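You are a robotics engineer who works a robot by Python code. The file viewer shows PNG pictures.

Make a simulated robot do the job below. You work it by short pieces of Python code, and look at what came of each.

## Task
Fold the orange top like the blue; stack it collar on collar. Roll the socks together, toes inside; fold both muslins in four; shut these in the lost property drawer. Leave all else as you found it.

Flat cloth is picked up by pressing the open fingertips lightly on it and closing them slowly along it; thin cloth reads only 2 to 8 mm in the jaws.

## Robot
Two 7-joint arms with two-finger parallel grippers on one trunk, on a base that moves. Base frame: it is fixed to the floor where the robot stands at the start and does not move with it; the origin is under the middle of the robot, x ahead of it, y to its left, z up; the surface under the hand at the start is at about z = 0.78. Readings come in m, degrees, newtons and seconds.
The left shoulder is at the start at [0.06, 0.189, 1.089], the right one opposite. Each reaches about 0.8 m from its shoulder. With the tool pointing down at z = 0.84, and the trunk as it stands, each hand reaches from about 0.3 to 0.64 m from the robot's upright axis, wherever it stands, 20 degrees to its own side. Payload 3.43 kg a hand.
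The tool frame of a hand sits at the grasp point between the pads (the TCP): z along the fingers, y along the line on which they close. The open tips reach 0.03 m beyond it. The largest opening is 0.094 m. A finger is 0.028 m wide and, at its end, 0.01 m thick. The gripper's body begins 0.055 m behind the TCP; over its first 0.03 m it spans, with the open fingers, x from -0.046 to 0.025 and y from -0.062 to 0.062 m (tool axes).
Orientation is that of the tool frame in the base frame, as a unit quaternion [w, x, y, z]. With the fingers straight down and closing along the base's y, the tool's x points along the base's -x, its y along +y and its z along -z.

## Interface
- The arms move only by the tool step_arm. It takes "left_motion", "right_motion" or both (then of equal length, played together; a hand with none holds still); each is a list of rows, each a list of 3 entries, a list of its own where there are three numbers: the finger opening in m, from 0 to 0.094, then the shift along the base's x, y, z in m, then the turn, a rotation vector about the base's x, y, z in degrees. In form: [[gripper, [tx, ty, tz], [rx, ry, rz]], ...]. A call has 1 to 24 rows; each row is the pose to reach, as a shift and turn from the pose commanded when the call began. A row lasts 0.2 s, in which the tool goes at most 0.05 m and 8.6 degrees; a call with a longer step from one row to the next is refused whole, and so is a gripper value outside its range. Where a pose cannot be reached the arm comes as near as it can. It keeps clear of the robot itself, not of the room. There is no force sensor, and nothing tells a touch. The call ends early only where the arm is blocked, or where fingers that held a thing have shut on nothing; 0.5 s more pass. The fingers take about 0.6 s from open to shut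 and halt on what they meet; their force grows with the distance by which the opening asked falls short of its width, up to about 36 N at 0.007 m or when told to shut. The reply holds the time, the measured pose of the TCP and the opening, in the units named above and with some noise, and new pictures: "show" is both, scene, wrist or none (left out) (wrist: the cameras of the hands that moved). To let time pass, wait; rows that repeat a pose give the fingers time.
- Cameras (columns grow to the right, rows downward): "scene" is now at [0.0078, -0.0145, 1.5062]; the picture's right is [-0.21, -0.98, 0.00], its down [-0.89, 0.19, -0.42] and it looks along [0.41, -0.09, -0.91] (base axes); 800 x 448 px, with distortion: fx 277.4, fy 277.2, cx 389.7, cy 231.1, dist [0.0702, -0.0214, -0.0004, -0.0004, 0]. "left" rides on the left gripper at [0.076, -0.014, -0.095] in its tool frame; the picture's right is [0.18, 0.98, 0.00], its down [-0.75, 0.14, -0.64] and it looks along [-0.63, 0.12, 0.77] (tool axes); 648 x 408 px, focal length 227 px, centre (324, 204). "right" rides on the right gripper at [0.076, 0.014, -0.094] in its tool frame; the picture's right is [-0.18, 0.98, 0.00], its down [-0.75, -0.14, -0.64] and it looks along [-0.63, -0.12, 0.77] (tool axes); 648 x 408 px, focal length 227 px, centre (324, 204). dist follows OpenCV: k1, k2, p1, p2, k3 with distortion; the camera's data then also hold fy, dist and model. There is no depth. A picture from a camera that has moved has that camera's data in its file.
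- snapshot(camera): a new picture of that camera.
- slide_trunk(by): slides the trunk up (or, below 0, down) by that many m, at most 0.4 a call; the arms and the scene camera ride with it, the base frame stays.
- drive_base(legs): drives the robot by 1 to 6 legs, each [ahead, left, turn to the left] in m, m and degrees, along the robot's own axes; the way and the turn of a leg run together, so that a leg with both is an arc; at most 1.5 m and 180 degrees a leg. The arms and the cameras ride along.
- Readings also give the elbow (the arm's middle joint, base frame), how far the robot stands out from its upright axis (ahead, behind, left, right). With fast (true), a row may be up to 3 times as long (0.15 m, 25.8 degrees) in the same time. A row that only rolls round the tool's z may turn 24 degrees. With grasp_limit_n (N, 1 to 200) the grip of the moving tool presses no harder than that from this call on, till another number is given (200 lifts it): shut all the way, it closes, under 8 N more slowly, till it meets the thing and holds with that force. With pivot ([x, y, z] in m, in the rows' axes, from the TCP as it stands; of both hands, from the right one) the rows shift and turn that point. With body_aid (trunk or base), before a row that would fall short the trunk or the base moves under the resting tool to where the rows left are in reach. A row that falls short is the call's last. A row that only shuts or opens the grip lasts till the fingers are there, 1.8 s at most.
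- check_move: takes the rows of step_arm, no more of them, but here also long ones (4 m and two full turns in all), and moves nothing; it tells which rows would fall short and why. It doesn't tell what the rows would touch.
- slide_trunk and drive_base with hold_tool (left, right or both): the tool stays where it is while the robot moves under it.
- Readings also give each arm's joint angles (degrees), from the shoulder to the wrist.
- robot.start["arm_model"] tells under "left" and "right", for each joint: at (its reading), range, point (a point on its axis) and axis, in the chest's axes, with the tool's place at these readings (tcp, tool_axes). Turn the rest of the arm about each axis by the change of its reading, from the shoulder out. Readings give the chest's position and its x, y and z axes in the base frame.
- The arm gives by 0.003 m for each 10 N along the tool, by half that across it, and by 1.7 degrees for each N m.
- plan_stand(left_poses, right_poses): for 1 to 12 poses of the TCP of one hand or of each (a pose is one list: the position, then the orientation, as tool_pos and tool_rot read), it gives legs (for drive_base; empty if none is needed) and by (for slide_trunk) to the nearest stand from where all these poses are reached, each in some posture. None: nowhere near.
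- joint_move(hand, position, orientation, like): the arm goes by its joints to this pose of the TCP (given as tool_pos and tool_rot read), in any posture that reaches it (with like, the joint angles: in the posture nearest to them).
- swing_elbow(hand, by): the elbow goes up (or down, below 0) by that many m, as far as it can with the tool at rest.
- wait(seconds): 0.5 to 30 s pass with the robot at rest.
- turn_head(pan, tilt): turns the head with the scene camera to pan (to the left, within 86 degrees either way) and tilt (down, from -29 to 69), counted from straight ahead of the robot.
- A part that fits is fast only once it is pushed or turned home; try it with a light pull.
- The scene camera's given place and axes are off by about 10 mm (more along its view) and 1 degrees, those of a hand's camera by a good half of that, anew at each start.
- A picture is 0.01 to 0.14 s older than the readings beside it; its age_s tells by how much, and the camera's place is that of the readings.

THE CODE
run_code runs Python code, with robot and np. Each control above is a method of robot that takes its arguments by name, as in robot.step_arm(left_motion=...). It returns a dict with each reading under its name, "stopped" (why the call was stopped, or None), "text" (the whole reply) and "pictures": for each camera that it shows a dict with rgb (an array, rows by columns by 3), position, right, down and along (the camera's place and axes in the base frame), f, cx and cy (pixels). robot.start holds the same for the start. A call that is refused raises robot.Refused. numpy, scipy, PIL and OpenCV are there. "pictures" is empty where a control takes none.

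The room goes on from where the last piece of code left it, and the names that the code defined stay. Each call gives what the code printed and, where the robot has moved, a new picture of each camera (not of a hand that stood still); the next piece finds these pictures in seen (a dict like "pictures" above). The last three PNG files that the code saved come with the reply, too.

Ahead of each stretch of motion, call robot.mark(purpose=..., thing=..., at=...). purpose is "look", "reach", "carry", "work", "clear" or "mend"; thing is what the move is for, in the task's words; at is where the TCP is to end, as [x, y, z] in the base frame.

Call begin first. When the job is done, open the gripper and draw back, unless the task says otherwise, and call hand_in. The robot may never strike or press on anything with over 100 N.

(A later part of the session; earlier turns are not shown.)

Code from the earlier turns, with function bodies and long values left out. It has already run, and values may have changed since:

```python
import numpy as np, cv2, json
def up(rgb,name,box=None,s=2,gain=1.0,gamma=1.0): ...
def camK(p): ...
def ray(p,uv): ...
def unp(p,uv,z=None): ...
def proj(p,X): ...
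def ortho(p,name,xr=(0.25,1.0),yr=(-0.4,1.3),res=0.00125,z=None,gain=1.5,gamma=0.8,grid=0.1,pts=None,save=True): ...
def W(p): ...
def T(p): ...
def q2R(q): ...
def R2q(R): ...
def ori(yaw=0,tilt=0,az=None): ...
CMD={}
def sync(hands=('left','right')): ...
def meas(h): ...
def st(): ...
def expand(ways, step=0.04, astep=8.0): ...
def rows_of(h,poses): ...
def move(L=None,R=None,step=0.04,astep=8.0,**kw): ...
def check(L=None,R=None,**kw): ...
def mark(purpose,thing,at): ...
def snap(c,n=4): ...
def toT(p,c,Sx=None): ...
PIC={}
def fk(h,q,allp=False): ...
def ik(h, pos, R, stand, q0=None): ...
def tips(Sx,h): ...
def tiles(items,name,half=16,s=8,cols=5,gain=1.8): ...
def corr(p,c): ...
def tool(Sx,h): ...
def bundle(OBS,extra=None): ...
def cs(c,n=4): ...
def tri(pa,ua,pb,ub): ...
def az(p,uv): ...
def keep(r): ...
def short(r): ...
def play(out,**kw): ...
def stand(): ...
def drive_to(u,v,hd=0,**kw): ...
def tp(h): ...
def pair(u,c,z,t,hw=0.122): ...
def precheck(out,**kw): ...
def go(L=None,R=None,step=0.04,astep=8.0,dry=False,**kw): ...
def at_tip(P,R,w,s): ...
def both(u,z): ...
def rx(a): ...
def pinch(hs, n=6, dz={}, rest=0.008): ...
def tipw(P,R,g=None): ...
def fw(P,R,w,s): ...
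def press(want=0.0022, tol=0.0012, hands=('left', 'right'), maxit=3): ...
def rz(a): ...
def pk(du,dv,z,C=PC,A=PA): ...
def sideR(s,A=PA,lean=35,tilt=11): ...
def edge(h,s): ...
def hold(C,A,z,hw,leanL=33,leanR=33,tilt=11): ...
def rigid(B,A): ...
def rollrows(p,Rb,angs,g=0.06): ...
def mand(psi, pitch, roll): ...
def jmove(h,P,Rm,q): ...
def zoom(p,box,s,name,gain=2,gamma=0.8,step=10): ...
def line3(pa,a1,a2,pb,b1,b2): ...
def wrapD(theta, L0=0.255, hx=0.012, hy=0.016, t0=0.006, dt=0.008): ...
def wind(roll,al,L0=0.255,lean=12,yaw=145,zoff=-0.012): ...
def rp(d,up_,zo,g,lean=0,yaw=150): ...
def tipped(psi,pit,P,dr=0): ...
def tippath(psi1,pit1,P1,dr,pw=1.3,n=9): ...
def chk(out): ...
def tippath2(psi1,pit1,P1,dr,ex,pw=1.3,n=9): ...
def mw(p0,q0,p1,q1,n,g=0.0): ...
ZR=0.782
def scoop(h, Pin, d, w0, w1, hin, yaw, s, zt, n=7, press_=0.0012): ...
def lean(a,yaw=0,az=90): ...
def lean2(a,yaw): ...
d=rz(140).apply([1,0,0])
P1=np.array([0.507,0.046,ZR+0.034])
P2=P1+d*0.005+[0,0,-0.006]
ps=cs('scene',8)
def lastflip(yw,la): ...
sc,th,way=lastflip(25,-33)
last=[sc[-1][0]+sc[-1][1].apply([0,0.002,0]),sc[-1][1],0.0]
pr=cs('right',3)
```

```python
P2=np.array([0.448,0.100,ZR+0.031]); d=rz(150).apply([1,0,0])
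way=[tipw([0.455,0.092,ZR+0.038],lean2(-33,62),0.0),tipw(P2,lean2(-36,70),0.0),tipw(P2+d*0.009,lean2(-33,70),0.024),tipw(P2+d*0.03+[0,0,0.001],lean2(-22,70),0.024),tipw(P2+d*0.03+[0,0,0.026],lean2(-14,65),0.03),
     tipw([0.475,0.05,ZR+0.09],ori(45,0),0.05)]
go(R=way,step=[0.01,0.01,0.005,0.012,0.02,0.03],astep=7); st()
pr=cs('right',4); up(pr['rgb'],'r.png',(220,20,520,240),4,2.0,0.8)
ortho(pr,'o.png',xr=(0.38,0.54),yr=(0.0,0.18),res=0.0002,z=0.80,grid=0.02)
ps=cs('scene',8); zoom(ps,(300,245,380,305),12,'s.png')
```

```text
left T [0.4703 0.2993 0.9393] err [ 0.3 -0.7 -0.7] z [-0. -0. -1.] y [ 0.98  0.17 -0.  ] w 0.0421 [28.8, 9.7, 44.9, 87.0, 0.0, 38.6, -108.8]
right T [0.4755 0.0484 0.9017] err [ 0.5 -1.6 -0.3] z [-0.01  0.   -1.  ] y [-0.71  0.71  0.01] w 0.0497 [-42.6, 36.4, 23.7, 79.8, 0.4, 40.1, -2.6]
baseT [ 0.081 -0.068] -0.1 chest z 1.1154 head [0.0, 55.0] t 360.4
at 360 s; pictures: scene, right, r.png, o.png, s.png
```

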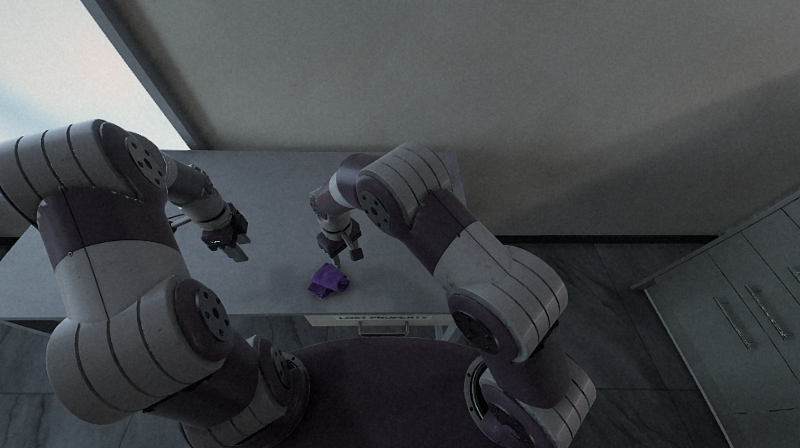

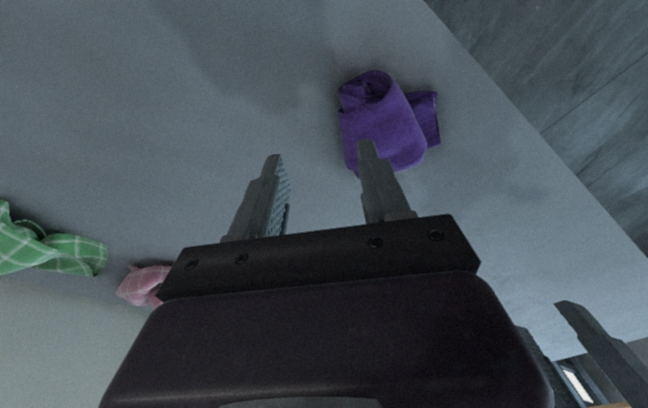

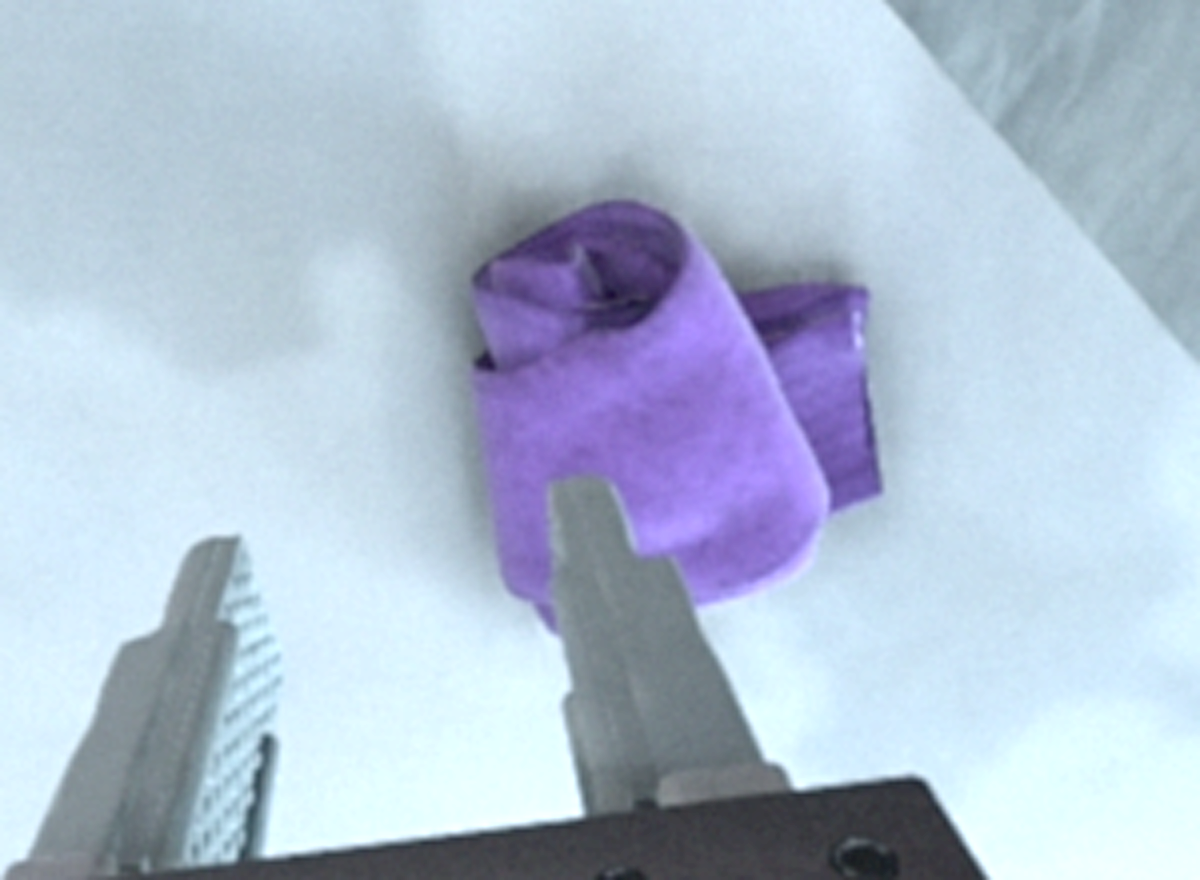

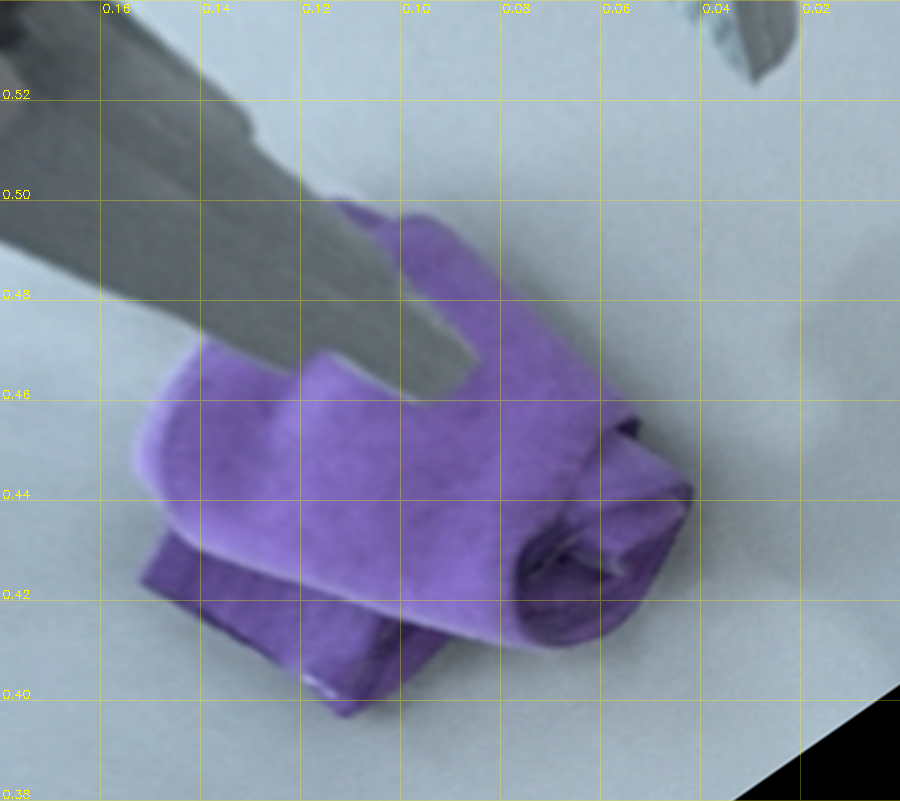

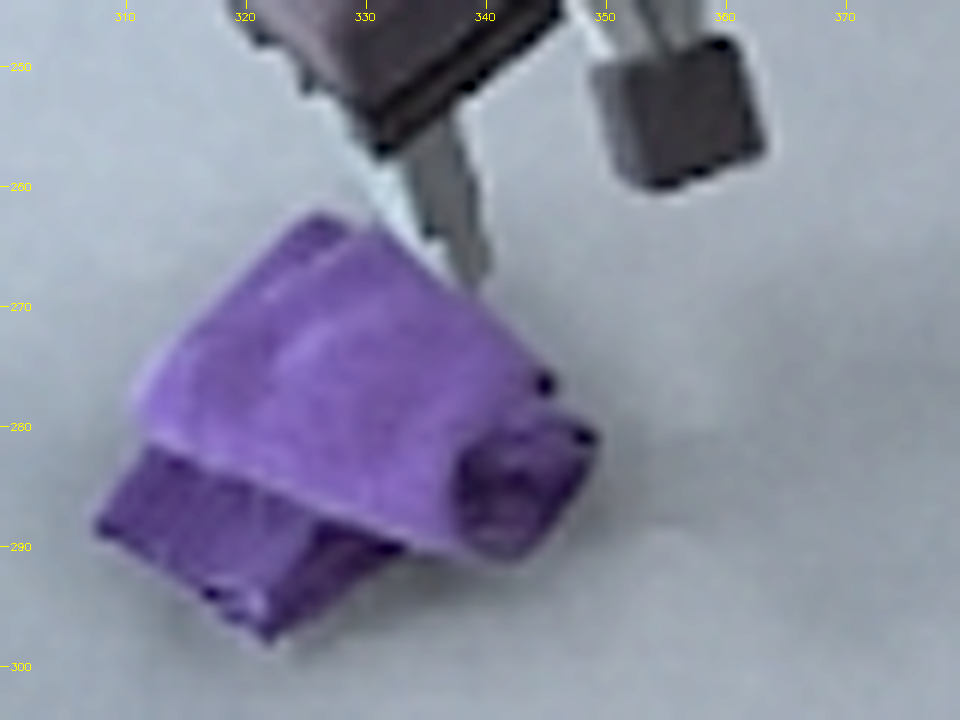

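```python
mark('clear','socks',[0.52,-0.22,0.96])
go(R=[([0.5,-0.05,0.95],ori(20,0),0.05),([0.52,-0.24,0.96],ori(0,0),0.05)],L=[([0.49,0.22,0.95],ori(-45,0),0.05),([0.52,0.12,0.96],ori(0,0),0.05)])
mark('reach','muslins',[0.68,-0.15,0.96])
drive_to(0.235,0.0); st()
ps=cs('scene',12); pl=cs('left',5); pr=cs('right',5)
ortho(ps,'o.png',xr=(0.72,1.02),yr=(-0.35,0.17),res=0.0004,z=0.79,grid=0.05)
up(pl['rgb'],'l.png',None,2,2.0,0.8); up(pr['rgb'],'r.png',None,2,1.8,0.8)
```

```text
left T [0.678 0.186 0.959] err [0. 0. 0.] z [-0.01 -0.   -1.  ] y [-0.  1. -0.] w 0.0505 [-0.2, 9.0, 42.2, 87.2, 0.2, 41.7, 0.1]
right T [ 0.6775 -0.1748  0.9583] err [0. 0. 0.] z [-0. -0. -1.] y [ 0.01  1.   -0.  ] w 0.0497 [-2.3, 17.0, 27.3, 97.8, 0.0, 37.9, 2.5]
baseT [ 0.241 -0.004] 0.1 chest z 1.1156 head [0.0, 55.0] t 365.1
at 365 s; pictures: scene, right, left, o.png, l.png, r.png
```

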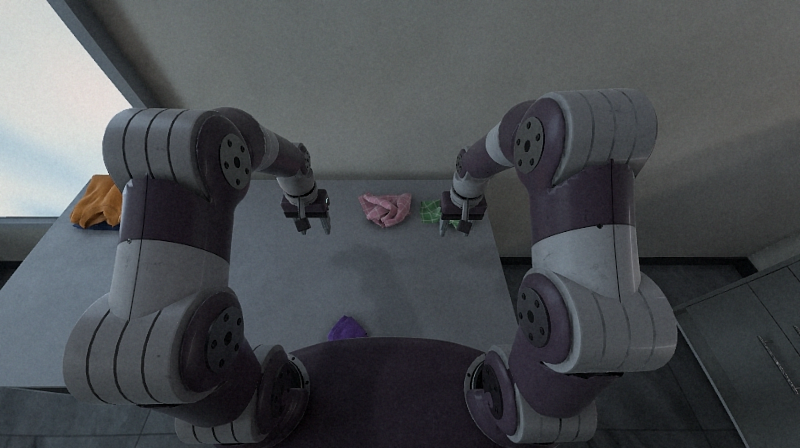

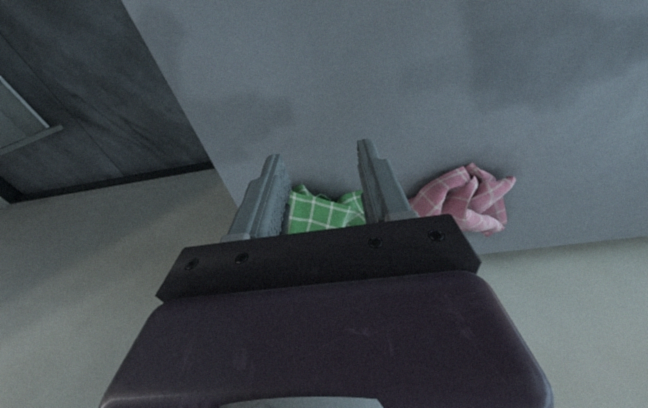

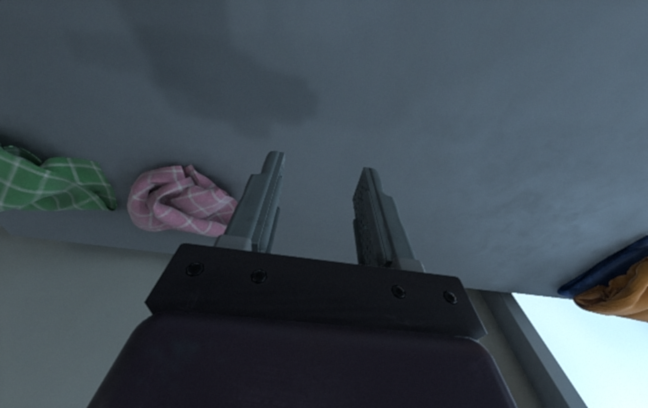

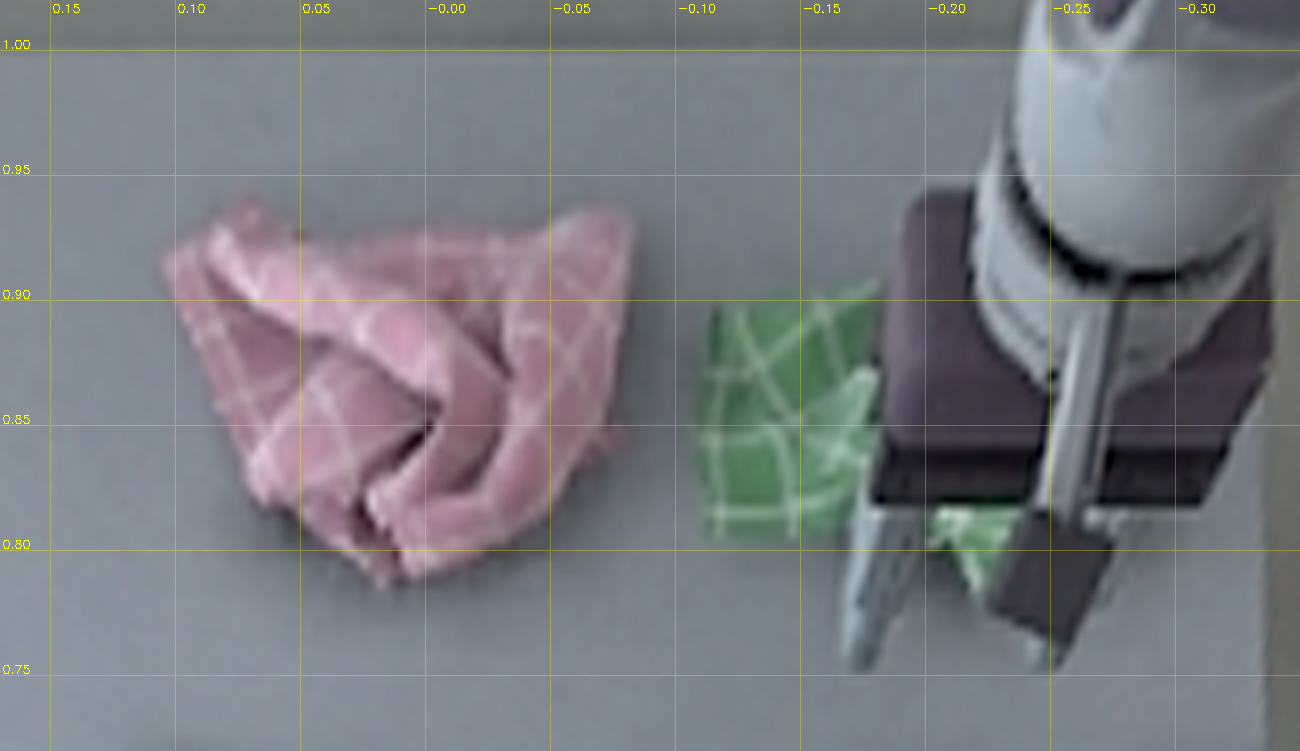

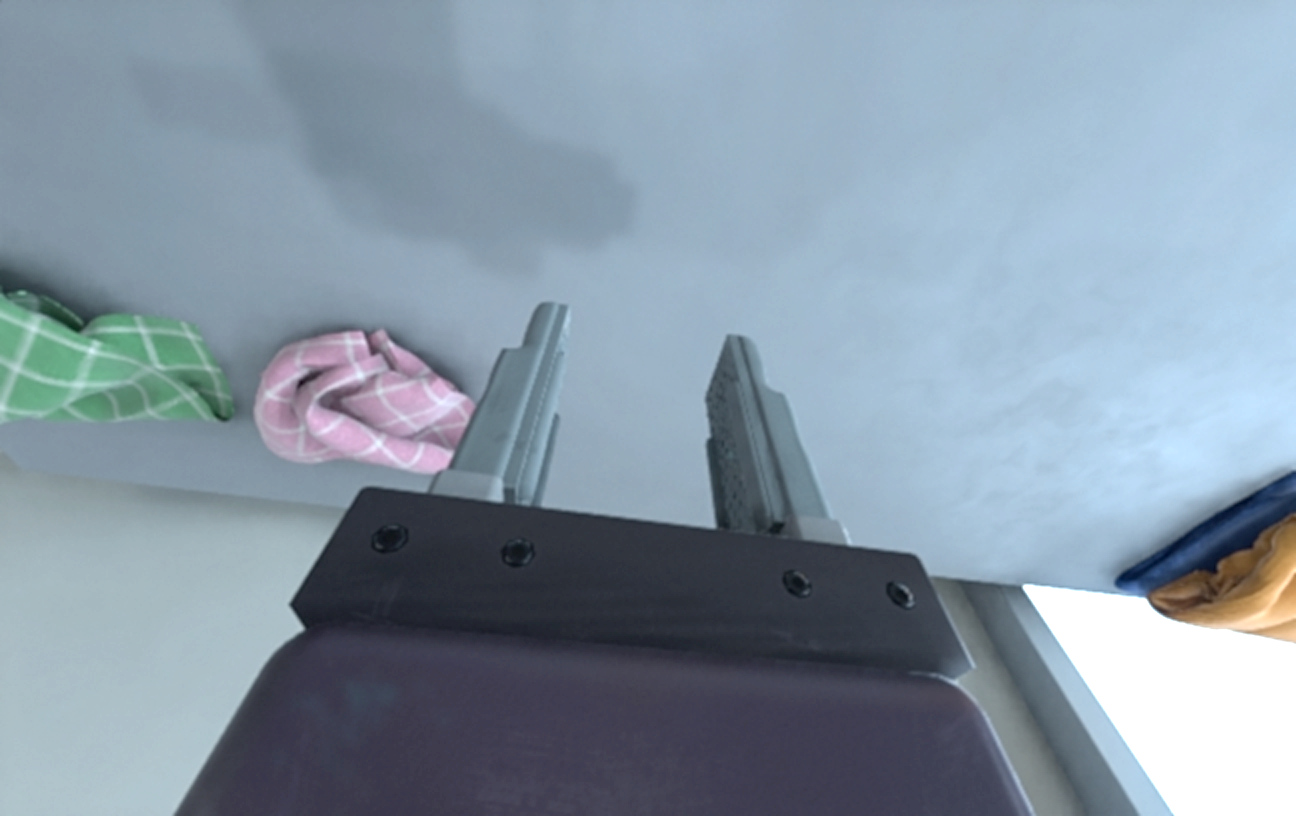

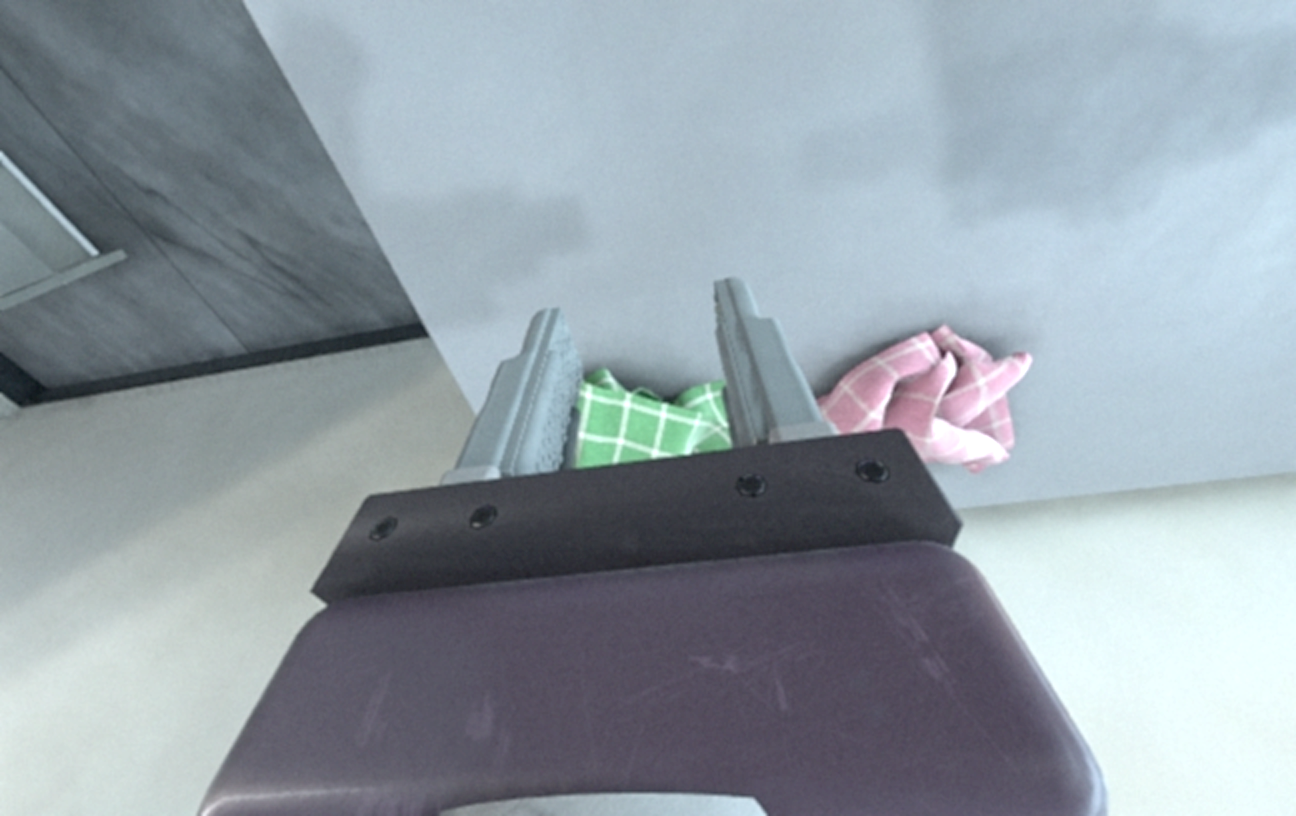

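```python
mark('reach','muslins',[0.85,0.04,0.92])
go(L=[([0.86,0.045,0.93],ori(0,8,0),0.07)],R=[([0.85,-0.185,0.93],ori(0,8,0),0.07)]); st()
pl=cs('left',8); pr=cs('right',8)
up(pl['rgb'],'l.png',(120,0,480,240),4,2.0,0.8); up(pr['rgb'],'r.png',(150,0,510,240),4,1.7,0.8)
PIC['pinkL']=pl; PIC['greenR']=pr; PIC['musS']=ps
```

```text
left T [0.8597 0.0454 0.9299] err [-0.3  0.4 -0.1] z [ 0.14  0.   -0.99] y [-0.  1.  0.] w 0.0705 [-15.0, 54.1, 18.3, 44.8, -2.8, 54.9, 16.8]
right T [ 0.849  -0.185   0.9299] err [-1.   0.  -0.1] z [ 0.14 -0.   -0.99] y [ 0.  1. -0.] w 0.0697 [-0.7, 48.2, 16.7, 60.0, -0.2, 47.0, 0.6]
baseT [ 0.24  -0.004] 0.1 chest z 1.1192 head [0.0, 55.0] t 367.3
at 367 s; pictures: scene, right, left, l.png, r.png
```

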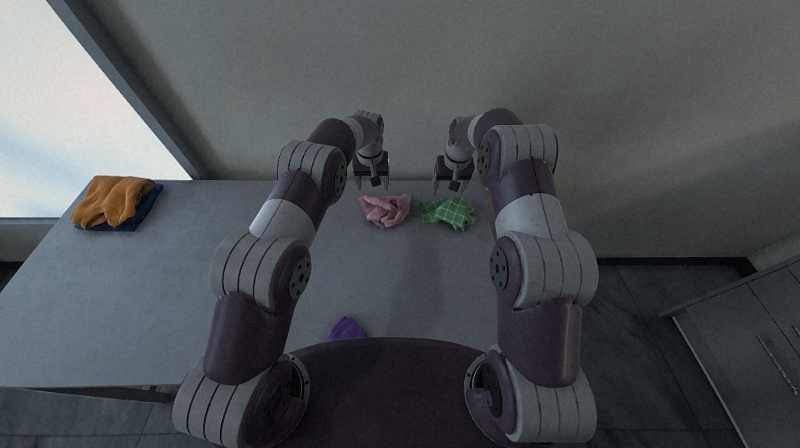

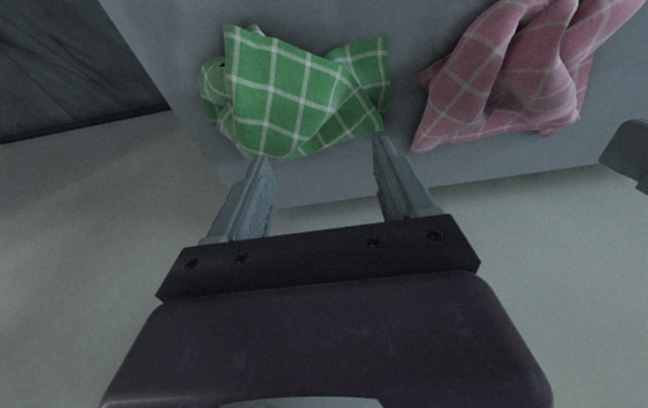

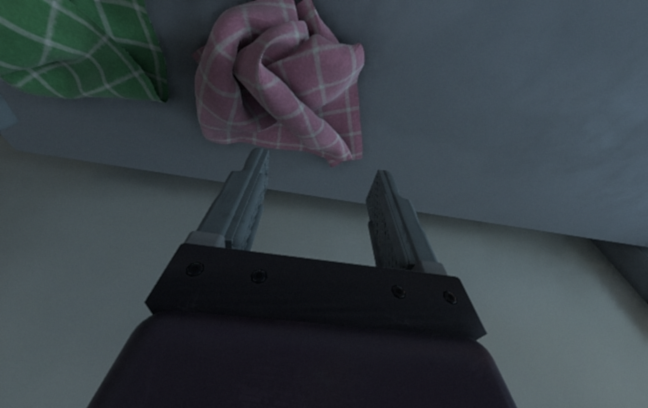

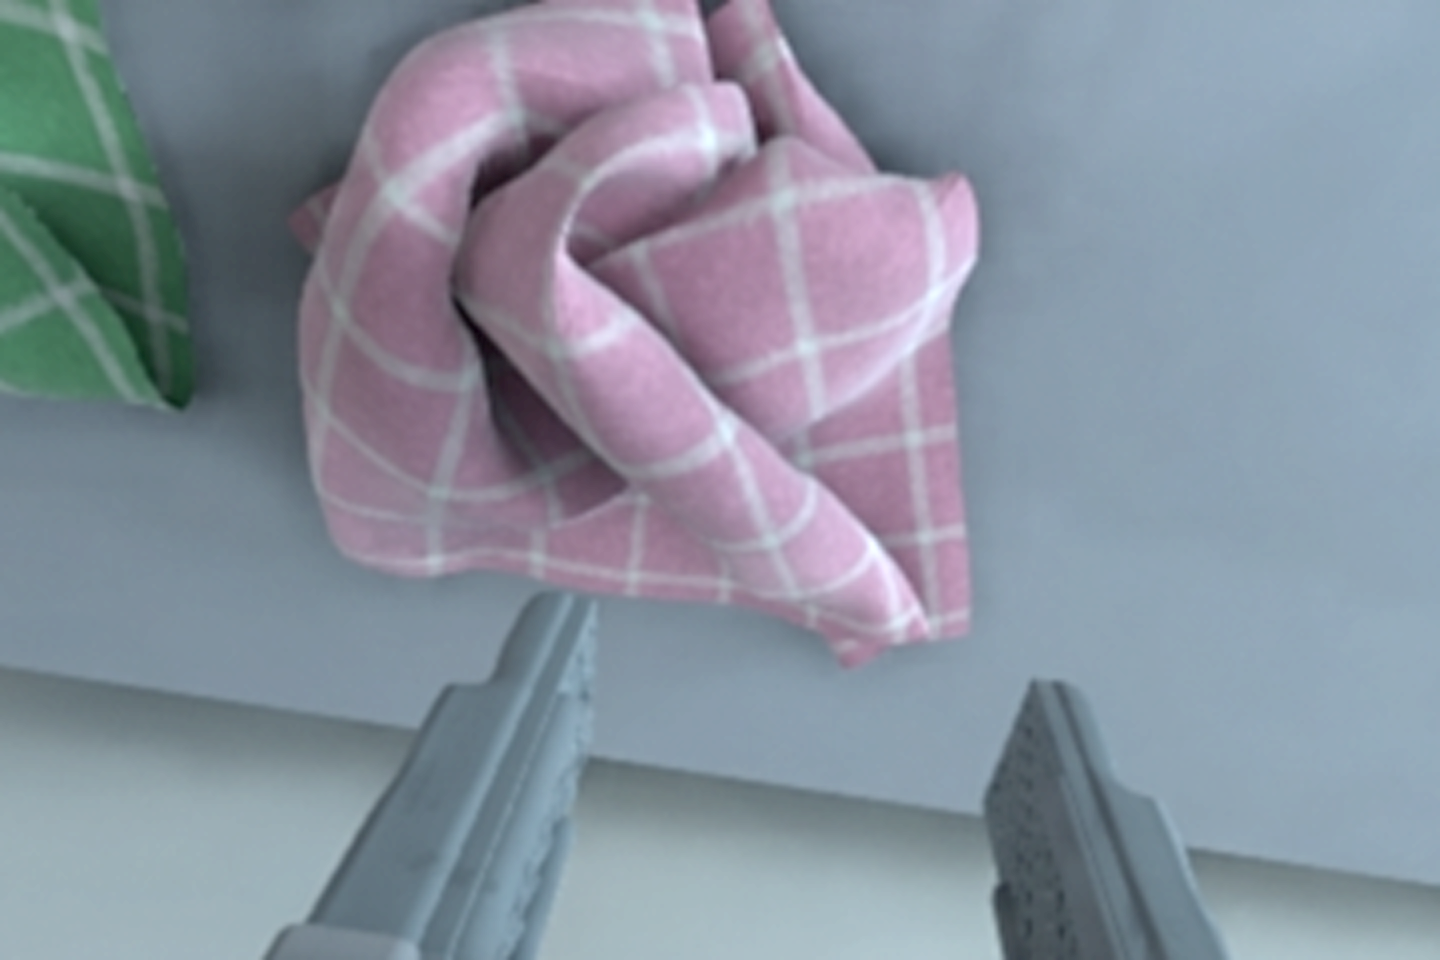

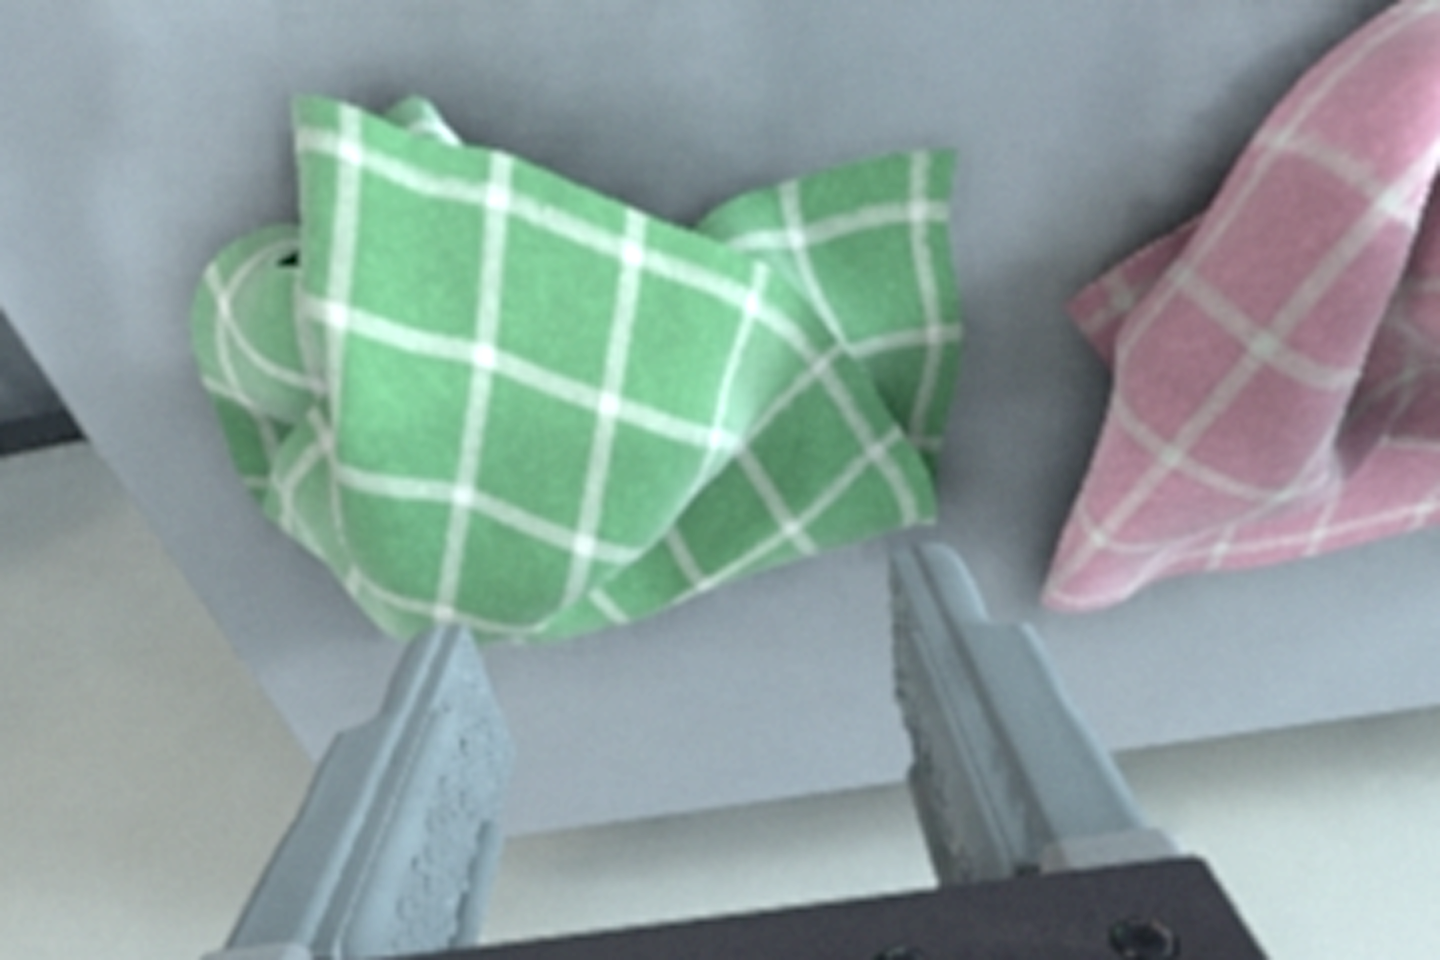

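```python
ps=cs('scene',14); pr=PIC['greenR']
zoom(ps,(412,188,488,240),16,'s.png',gain=1.9)
ortho(pr,'o.png',xr=(0.75,0.96),yr=(-0.31,-0.04),res=0.00025,z=0.785,grid=0.02,gain=1.7)
G1=(150+293/4-0.4,96/4-0.4); G2=(150+957/4-0.4,150/4-0.4)
for z in (0.78,0.79,0.8,0.81,0.82):
    X=unp(pr,G1,z); print(z,X.round(3),proj(ps,X[None])[0].round(1),unp(pr,G2,z).round(3),proj(ps,unp(pr,G2,z)[None])[0].round(1))
```

```text
0.78 [ 0.783 -0.255  0.78 ] [465.1 230.4] [ 0.817 -0.116  0.78 ] [421.7 221.9]
0.79 [ 0.782 -0.252  0.79 ] [464.7 228.9] [ 0.815 -0.118  0.79 ] [422.7 220.7]
0.8 [ 0.781 -0.248  0.8  ] [464.4 227.4] [ 0.813 -0.12   0.8  ] [423.7 219.5]
0.81 [ 0.78  -0.245  0.81 ] [464.  225.8] [ 0.81  -0.122  0.81 ] [424.7 218.3]
0.82 [ 0.779 -0.241  0.82 ] [463.6 224.3] [ 0.808 -0.124  0.82 ] [425.8 217. ]
at 367 s; pictures: s.png, o.png
```

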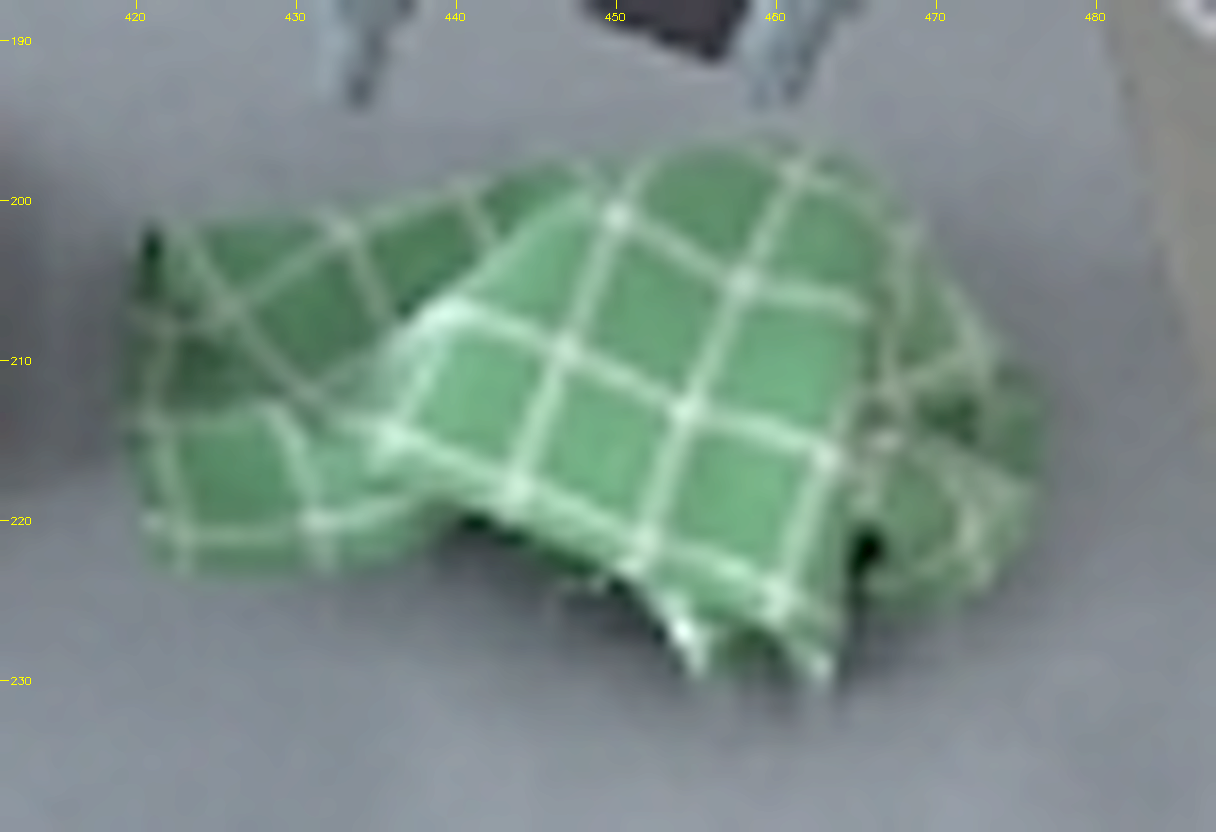

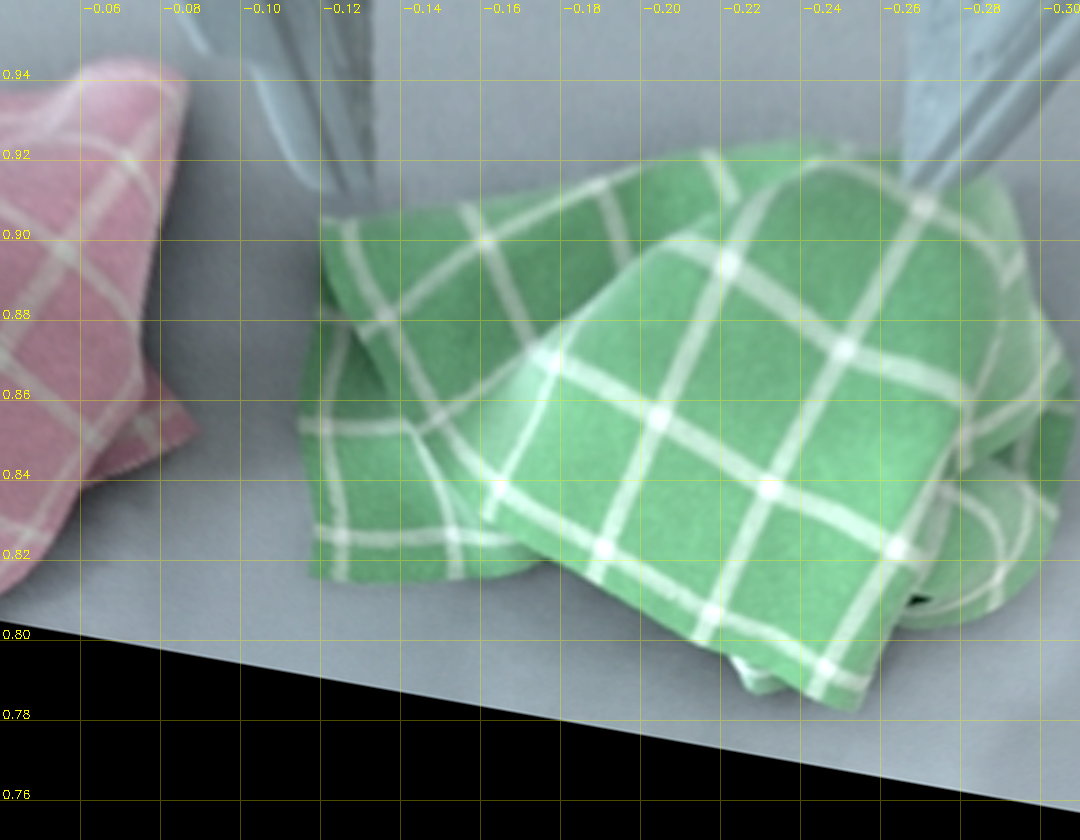

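```python
off=np.array([1.2,-1.4])
for nm,a_,b_ in[('A',(460,224.7),(350,152)),('B',(451.7,221.7),(498,197)),('C',(443.8,218),(632,252)),('D',(436,214.7),(752,300)),('A2',(463,216),(337,317)),('B2',(454.5,213),(485,357)),('arch',(455.2,229.3),(420,97)),('flat',(423,221.3),(918,210))]:
    X,e=tri(ps,np.array(a_)+off,pr,(150+b_[0]/4-0.4,b_[1]/4-0.4)); print(nm,X.round(4),round(e,4))
pl=PIC['pinkL']; print(unp(pl,(144,0),0.78))
zoom(ps,(352,186,420,236),16,'s.png',gain=1.9)
ortho(pl,'o.png',xr=(0.77,0.97),yr=(-0.12,0.13),res=0.00025,z=0.78,grid=0.02,gain=2.0)
```

```text
A [ 0.7895 -0.2378  0.8104] 0.0008
B [ 0.8017 -0.2127  0.81  ] 0.0002
C [ 0.8155 -0.1884  0.8118] 0.0001
D [ 0.8293 -0.1649  0.8113] 0.0008
A2 [ 0.812  -0.2471  0.827 ] 0.001
B2 [ 0.8251 -0.2216  0.8256] 0.0
arch [ 0.7865 -0.2265  0.7888] 0.001
flat [ 0.8273 -0.1245  0.7785] 0.0013
[ 0.81784423 -0.11011808  0.78      ]
at 367 s; pictures: s.png, o.png
```

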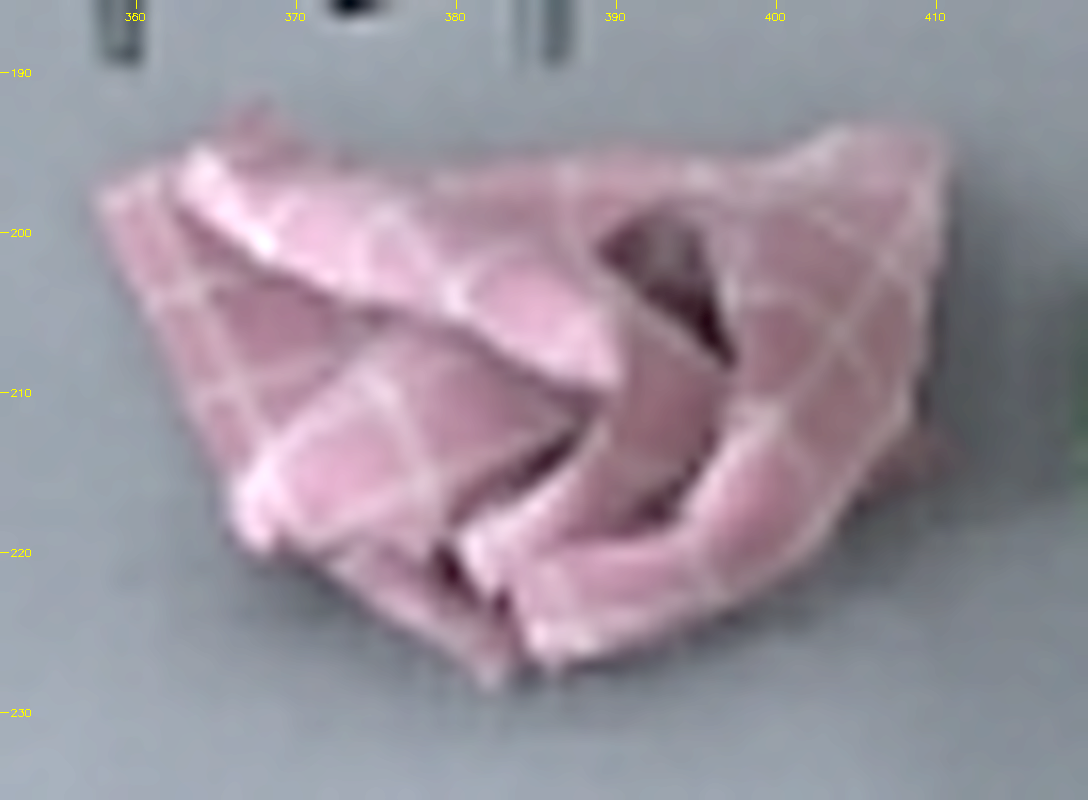

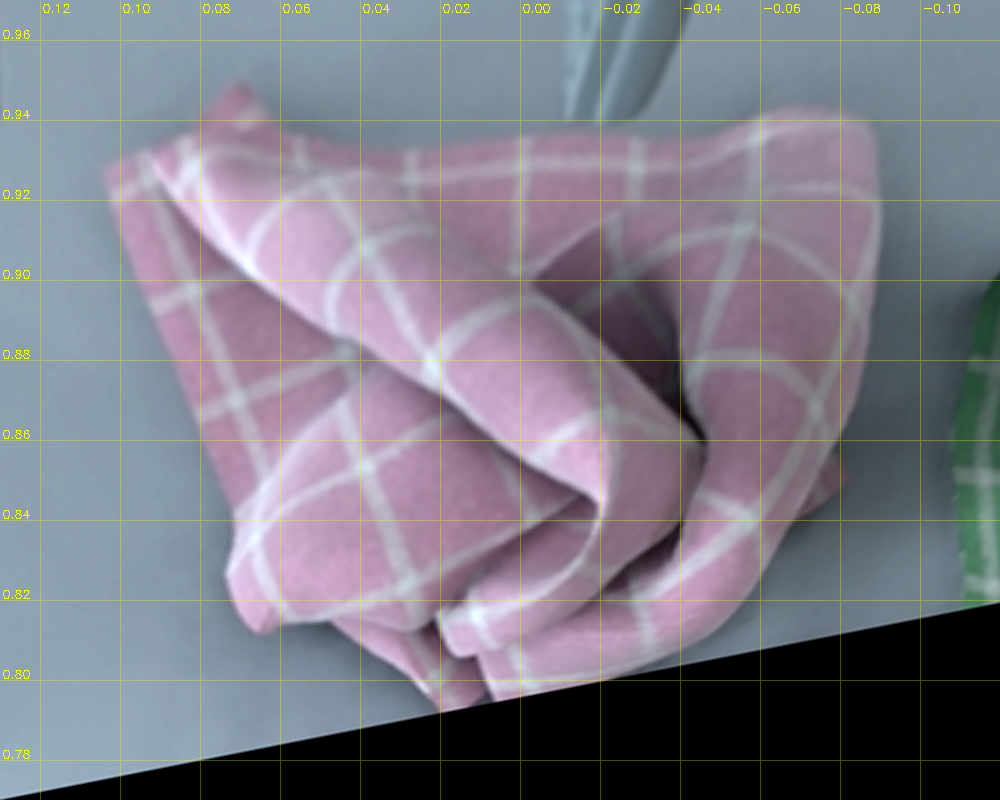

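```python
n_=np.array([0.88,-0.47,0]); n_/=np.linalg.norm(n_); Z=np.array([0,0,1.0])
E=np.array([0.790,-0.228,0.806]); a=np.radians(33); t_=n_*np.cos(a)+Z*np.sin(a); m_=-n_*np.sin(a)+Z*np.cos(a)
Rg=ori(62,33,-28); print(Rg.apply([0,1,0]).round(2),t_.round(2))
Pin=E+t_*0.02-m_*0.006
P=at_tip(Pin,Rg,0.036,-1)
mark('reach','green muslin',P)
go(R=[(P+m_*0.05,Rg,0.036),(P+m_*0.014,)],L=[([0.8,0.03,0.92],ori(0,10,-30),0.04),None],step=[0.03,0.02])
st(); pr=cs('right',4); up(pr['rgb'],'r.png',(170,40,470,260),4,1.7,0.8)
ps=cs('scene',6); zoom(ps,(412,188,488,250),12,'s.png',gain=1.9)
```

```text
[-0.74  0.39 -0.54] [ 0.74 -0.4   0.54]
left T [0.7993 0.031  0.92  ] err [-0.7  1.   0. ] z [ 0.15 -0.09 -0.98] y [ 0.    1.   -0.09] w 0.0405 [-16.5, 37.7, 30.5, 62.2, 3.4, 39.7, 14.4]
right T [ 0.7721 -0.2187  0.8391] err [-1.1  0.4  0.1] z [ 0.48 -0.26 -0.84] y [-0.74  0.39 -0.55] w 0.0356 [-3.8, 18.9, 72.8, 58.7, -88.6, 16.6, 25.8]
baseT [ 0.241 -0.004] 0.1 chest z 1.1193 head [0.0, 55.0] t 370.0
at 370 s; pictures: scene, right, left, r.png, s.png
```

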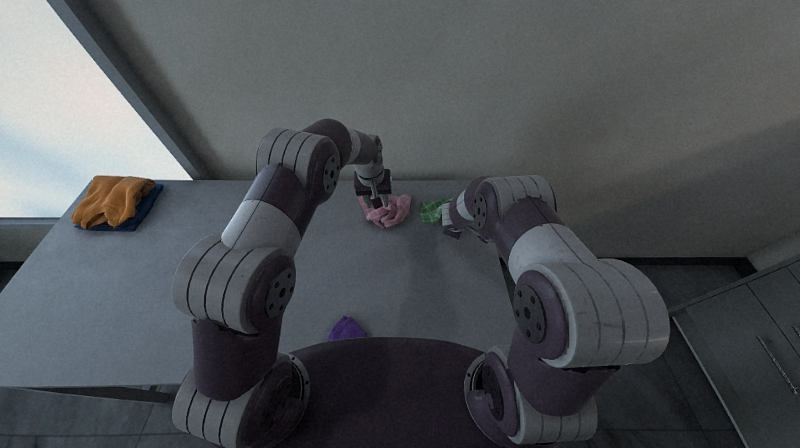

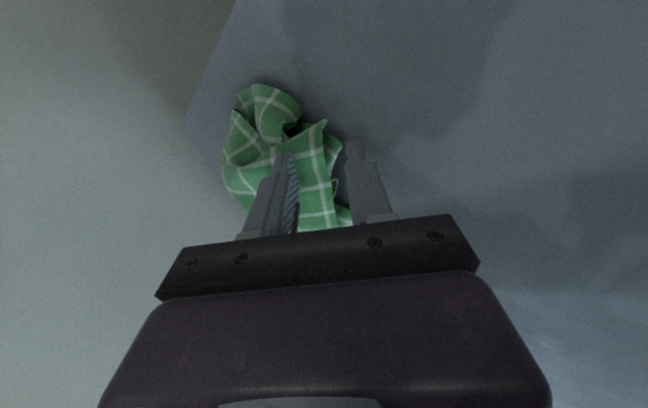

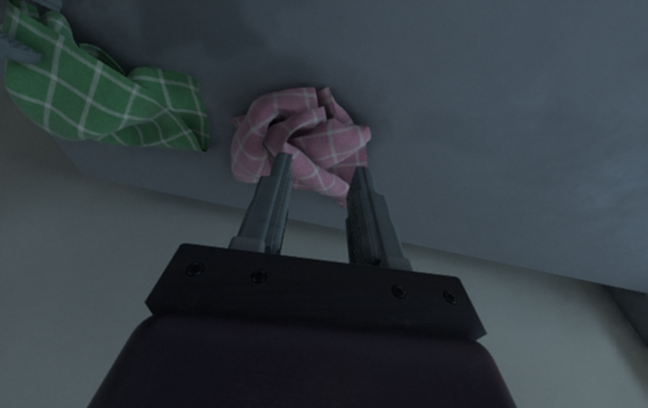

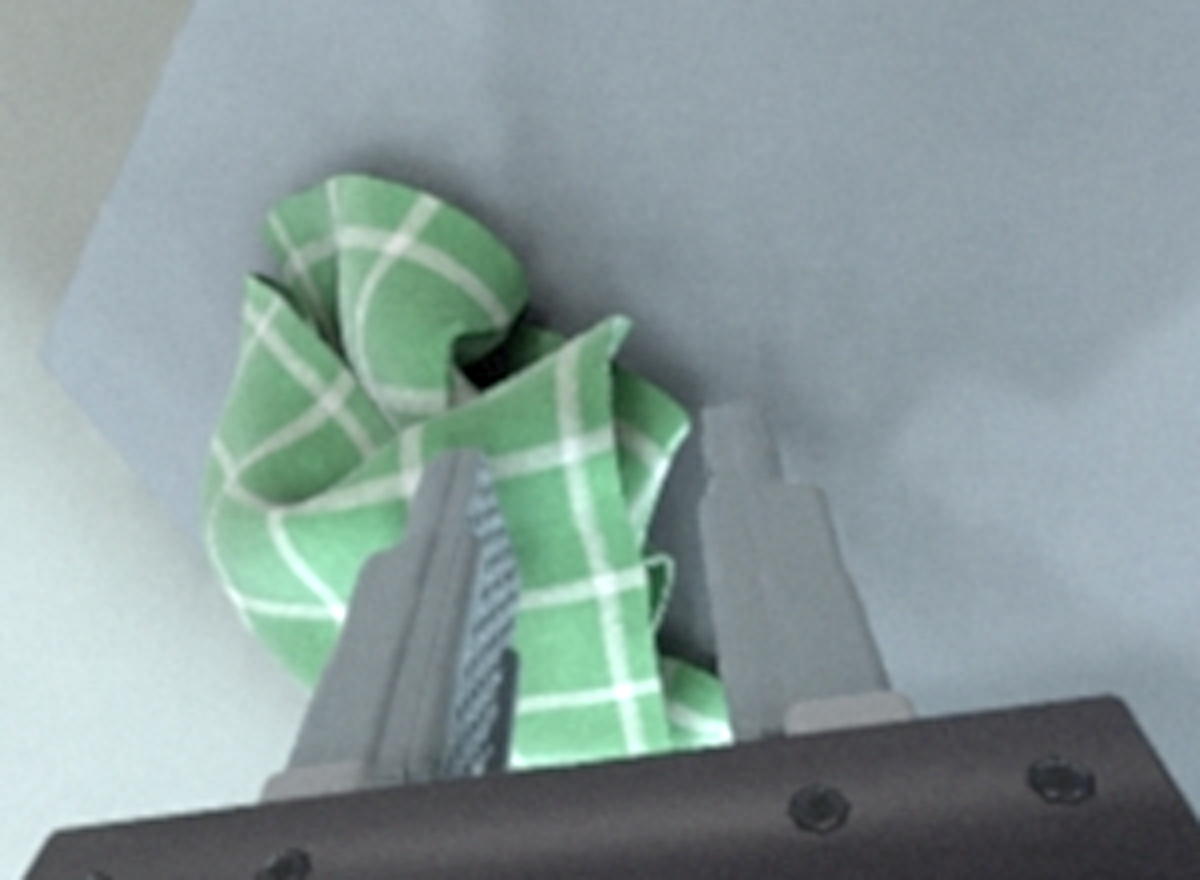

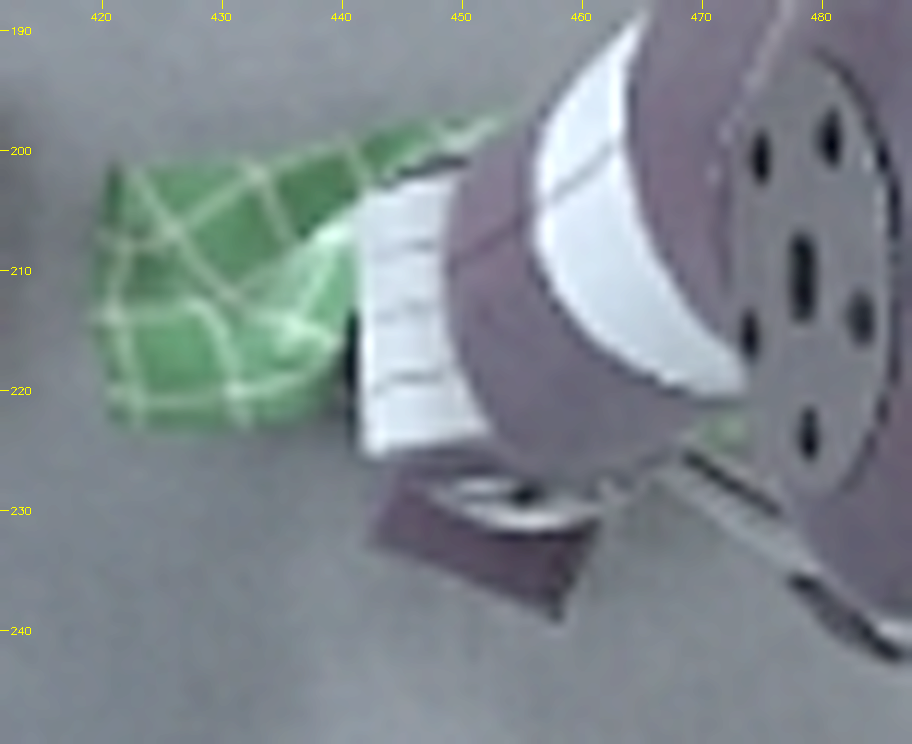

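```python
def pinch2(hs,n=5,wend=0.012,rest=0.003):
    out={}
    for h,s in hs.items():
        p,R_,g=CMD[h]; y=R_.apply([0,1,0])
        o=[[p+s*y*(g-gj)/2,R_,gj] for gj in np.linspace(g,wend,n+1)[1:]]
        o+=[[p+s*y*(g-rest)/2,R_,0.0]]*2; out[h]=[list(x) for x in o]
    return play(out)
go(R=[(P+m_*0.001,)],step=0.008)
pinch2({'right':-1}); st()
tipR=CMD['right'][0]+CMD['right'][1].apply([0,0,0.03])
go(R=[tipw(tipR+[0,0,0.025],ori(66,22,-20),0.0),tipw(tipR+[0,-0.003,0.045],ori(72,12,40),0.0)],step=0.012)
st(); pr=cs('right',4); up(pr['rgb'],'r.png',(170,40,470,260),4,1.7,0.8)
ps=cs('scene',6); zoom(ps,(412,180,488,245),12,'s.png',gain=1.9)
pl=cs('left',4); up(pl['rgb'],'l.png',(0,0,300,200),4,2.2,0.8)
```

```text
left T [0.7995 0.0311 0.9198] err [-0.5  1.1 -0.2] z [ 0.15 -0.09 -0.98] y [ 0.    1.   -0.09] w 0.0405 [-16.5, 37.7, 30.4, 62.2, 3.4, 39.7, 14.4]
right T [ 0.7904 -0.2287  0.8379] err [-1.3  0.2  0.9] z [ 0.48 -0.25 -0.84] y [-0.74  0.39 -0.54] w 0.0019 [-2.1, 24.5, 66.1, 59.0, -85.8, 15.6, 21.3]
baseT [ 0.24  -0.004] 0.1 chest z 1.1193 head [0.0, 55.0] t 373.3
left T [0.7997 0.0307 0.9197] err [-0.3  0.7 -0.3] z [ 0.15 -0.09 -0.98] y [ 0.    1.   -0.09] w 0.0405 [-16.5, 37.7, 30.5, 62.3, 3.4, 39.7, 14.4]
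right T [ 0.7997 -0.2436  0.8865] err [-1.6  0.   0.3] z [ 0.16  0.14 -0.98] y [-0.94  0.32 -0.11] w 0.0019 [9.8, 58.7, -9.9, 93.3, 18.2, 31.1, -96.8]
baseT [ 0.24  -0.004] 0.1 chest z 1.1192 head [0.0, 55.0] t 375.1
at 375 s; pictures: scene, right, r.png, s.png, l.png
```

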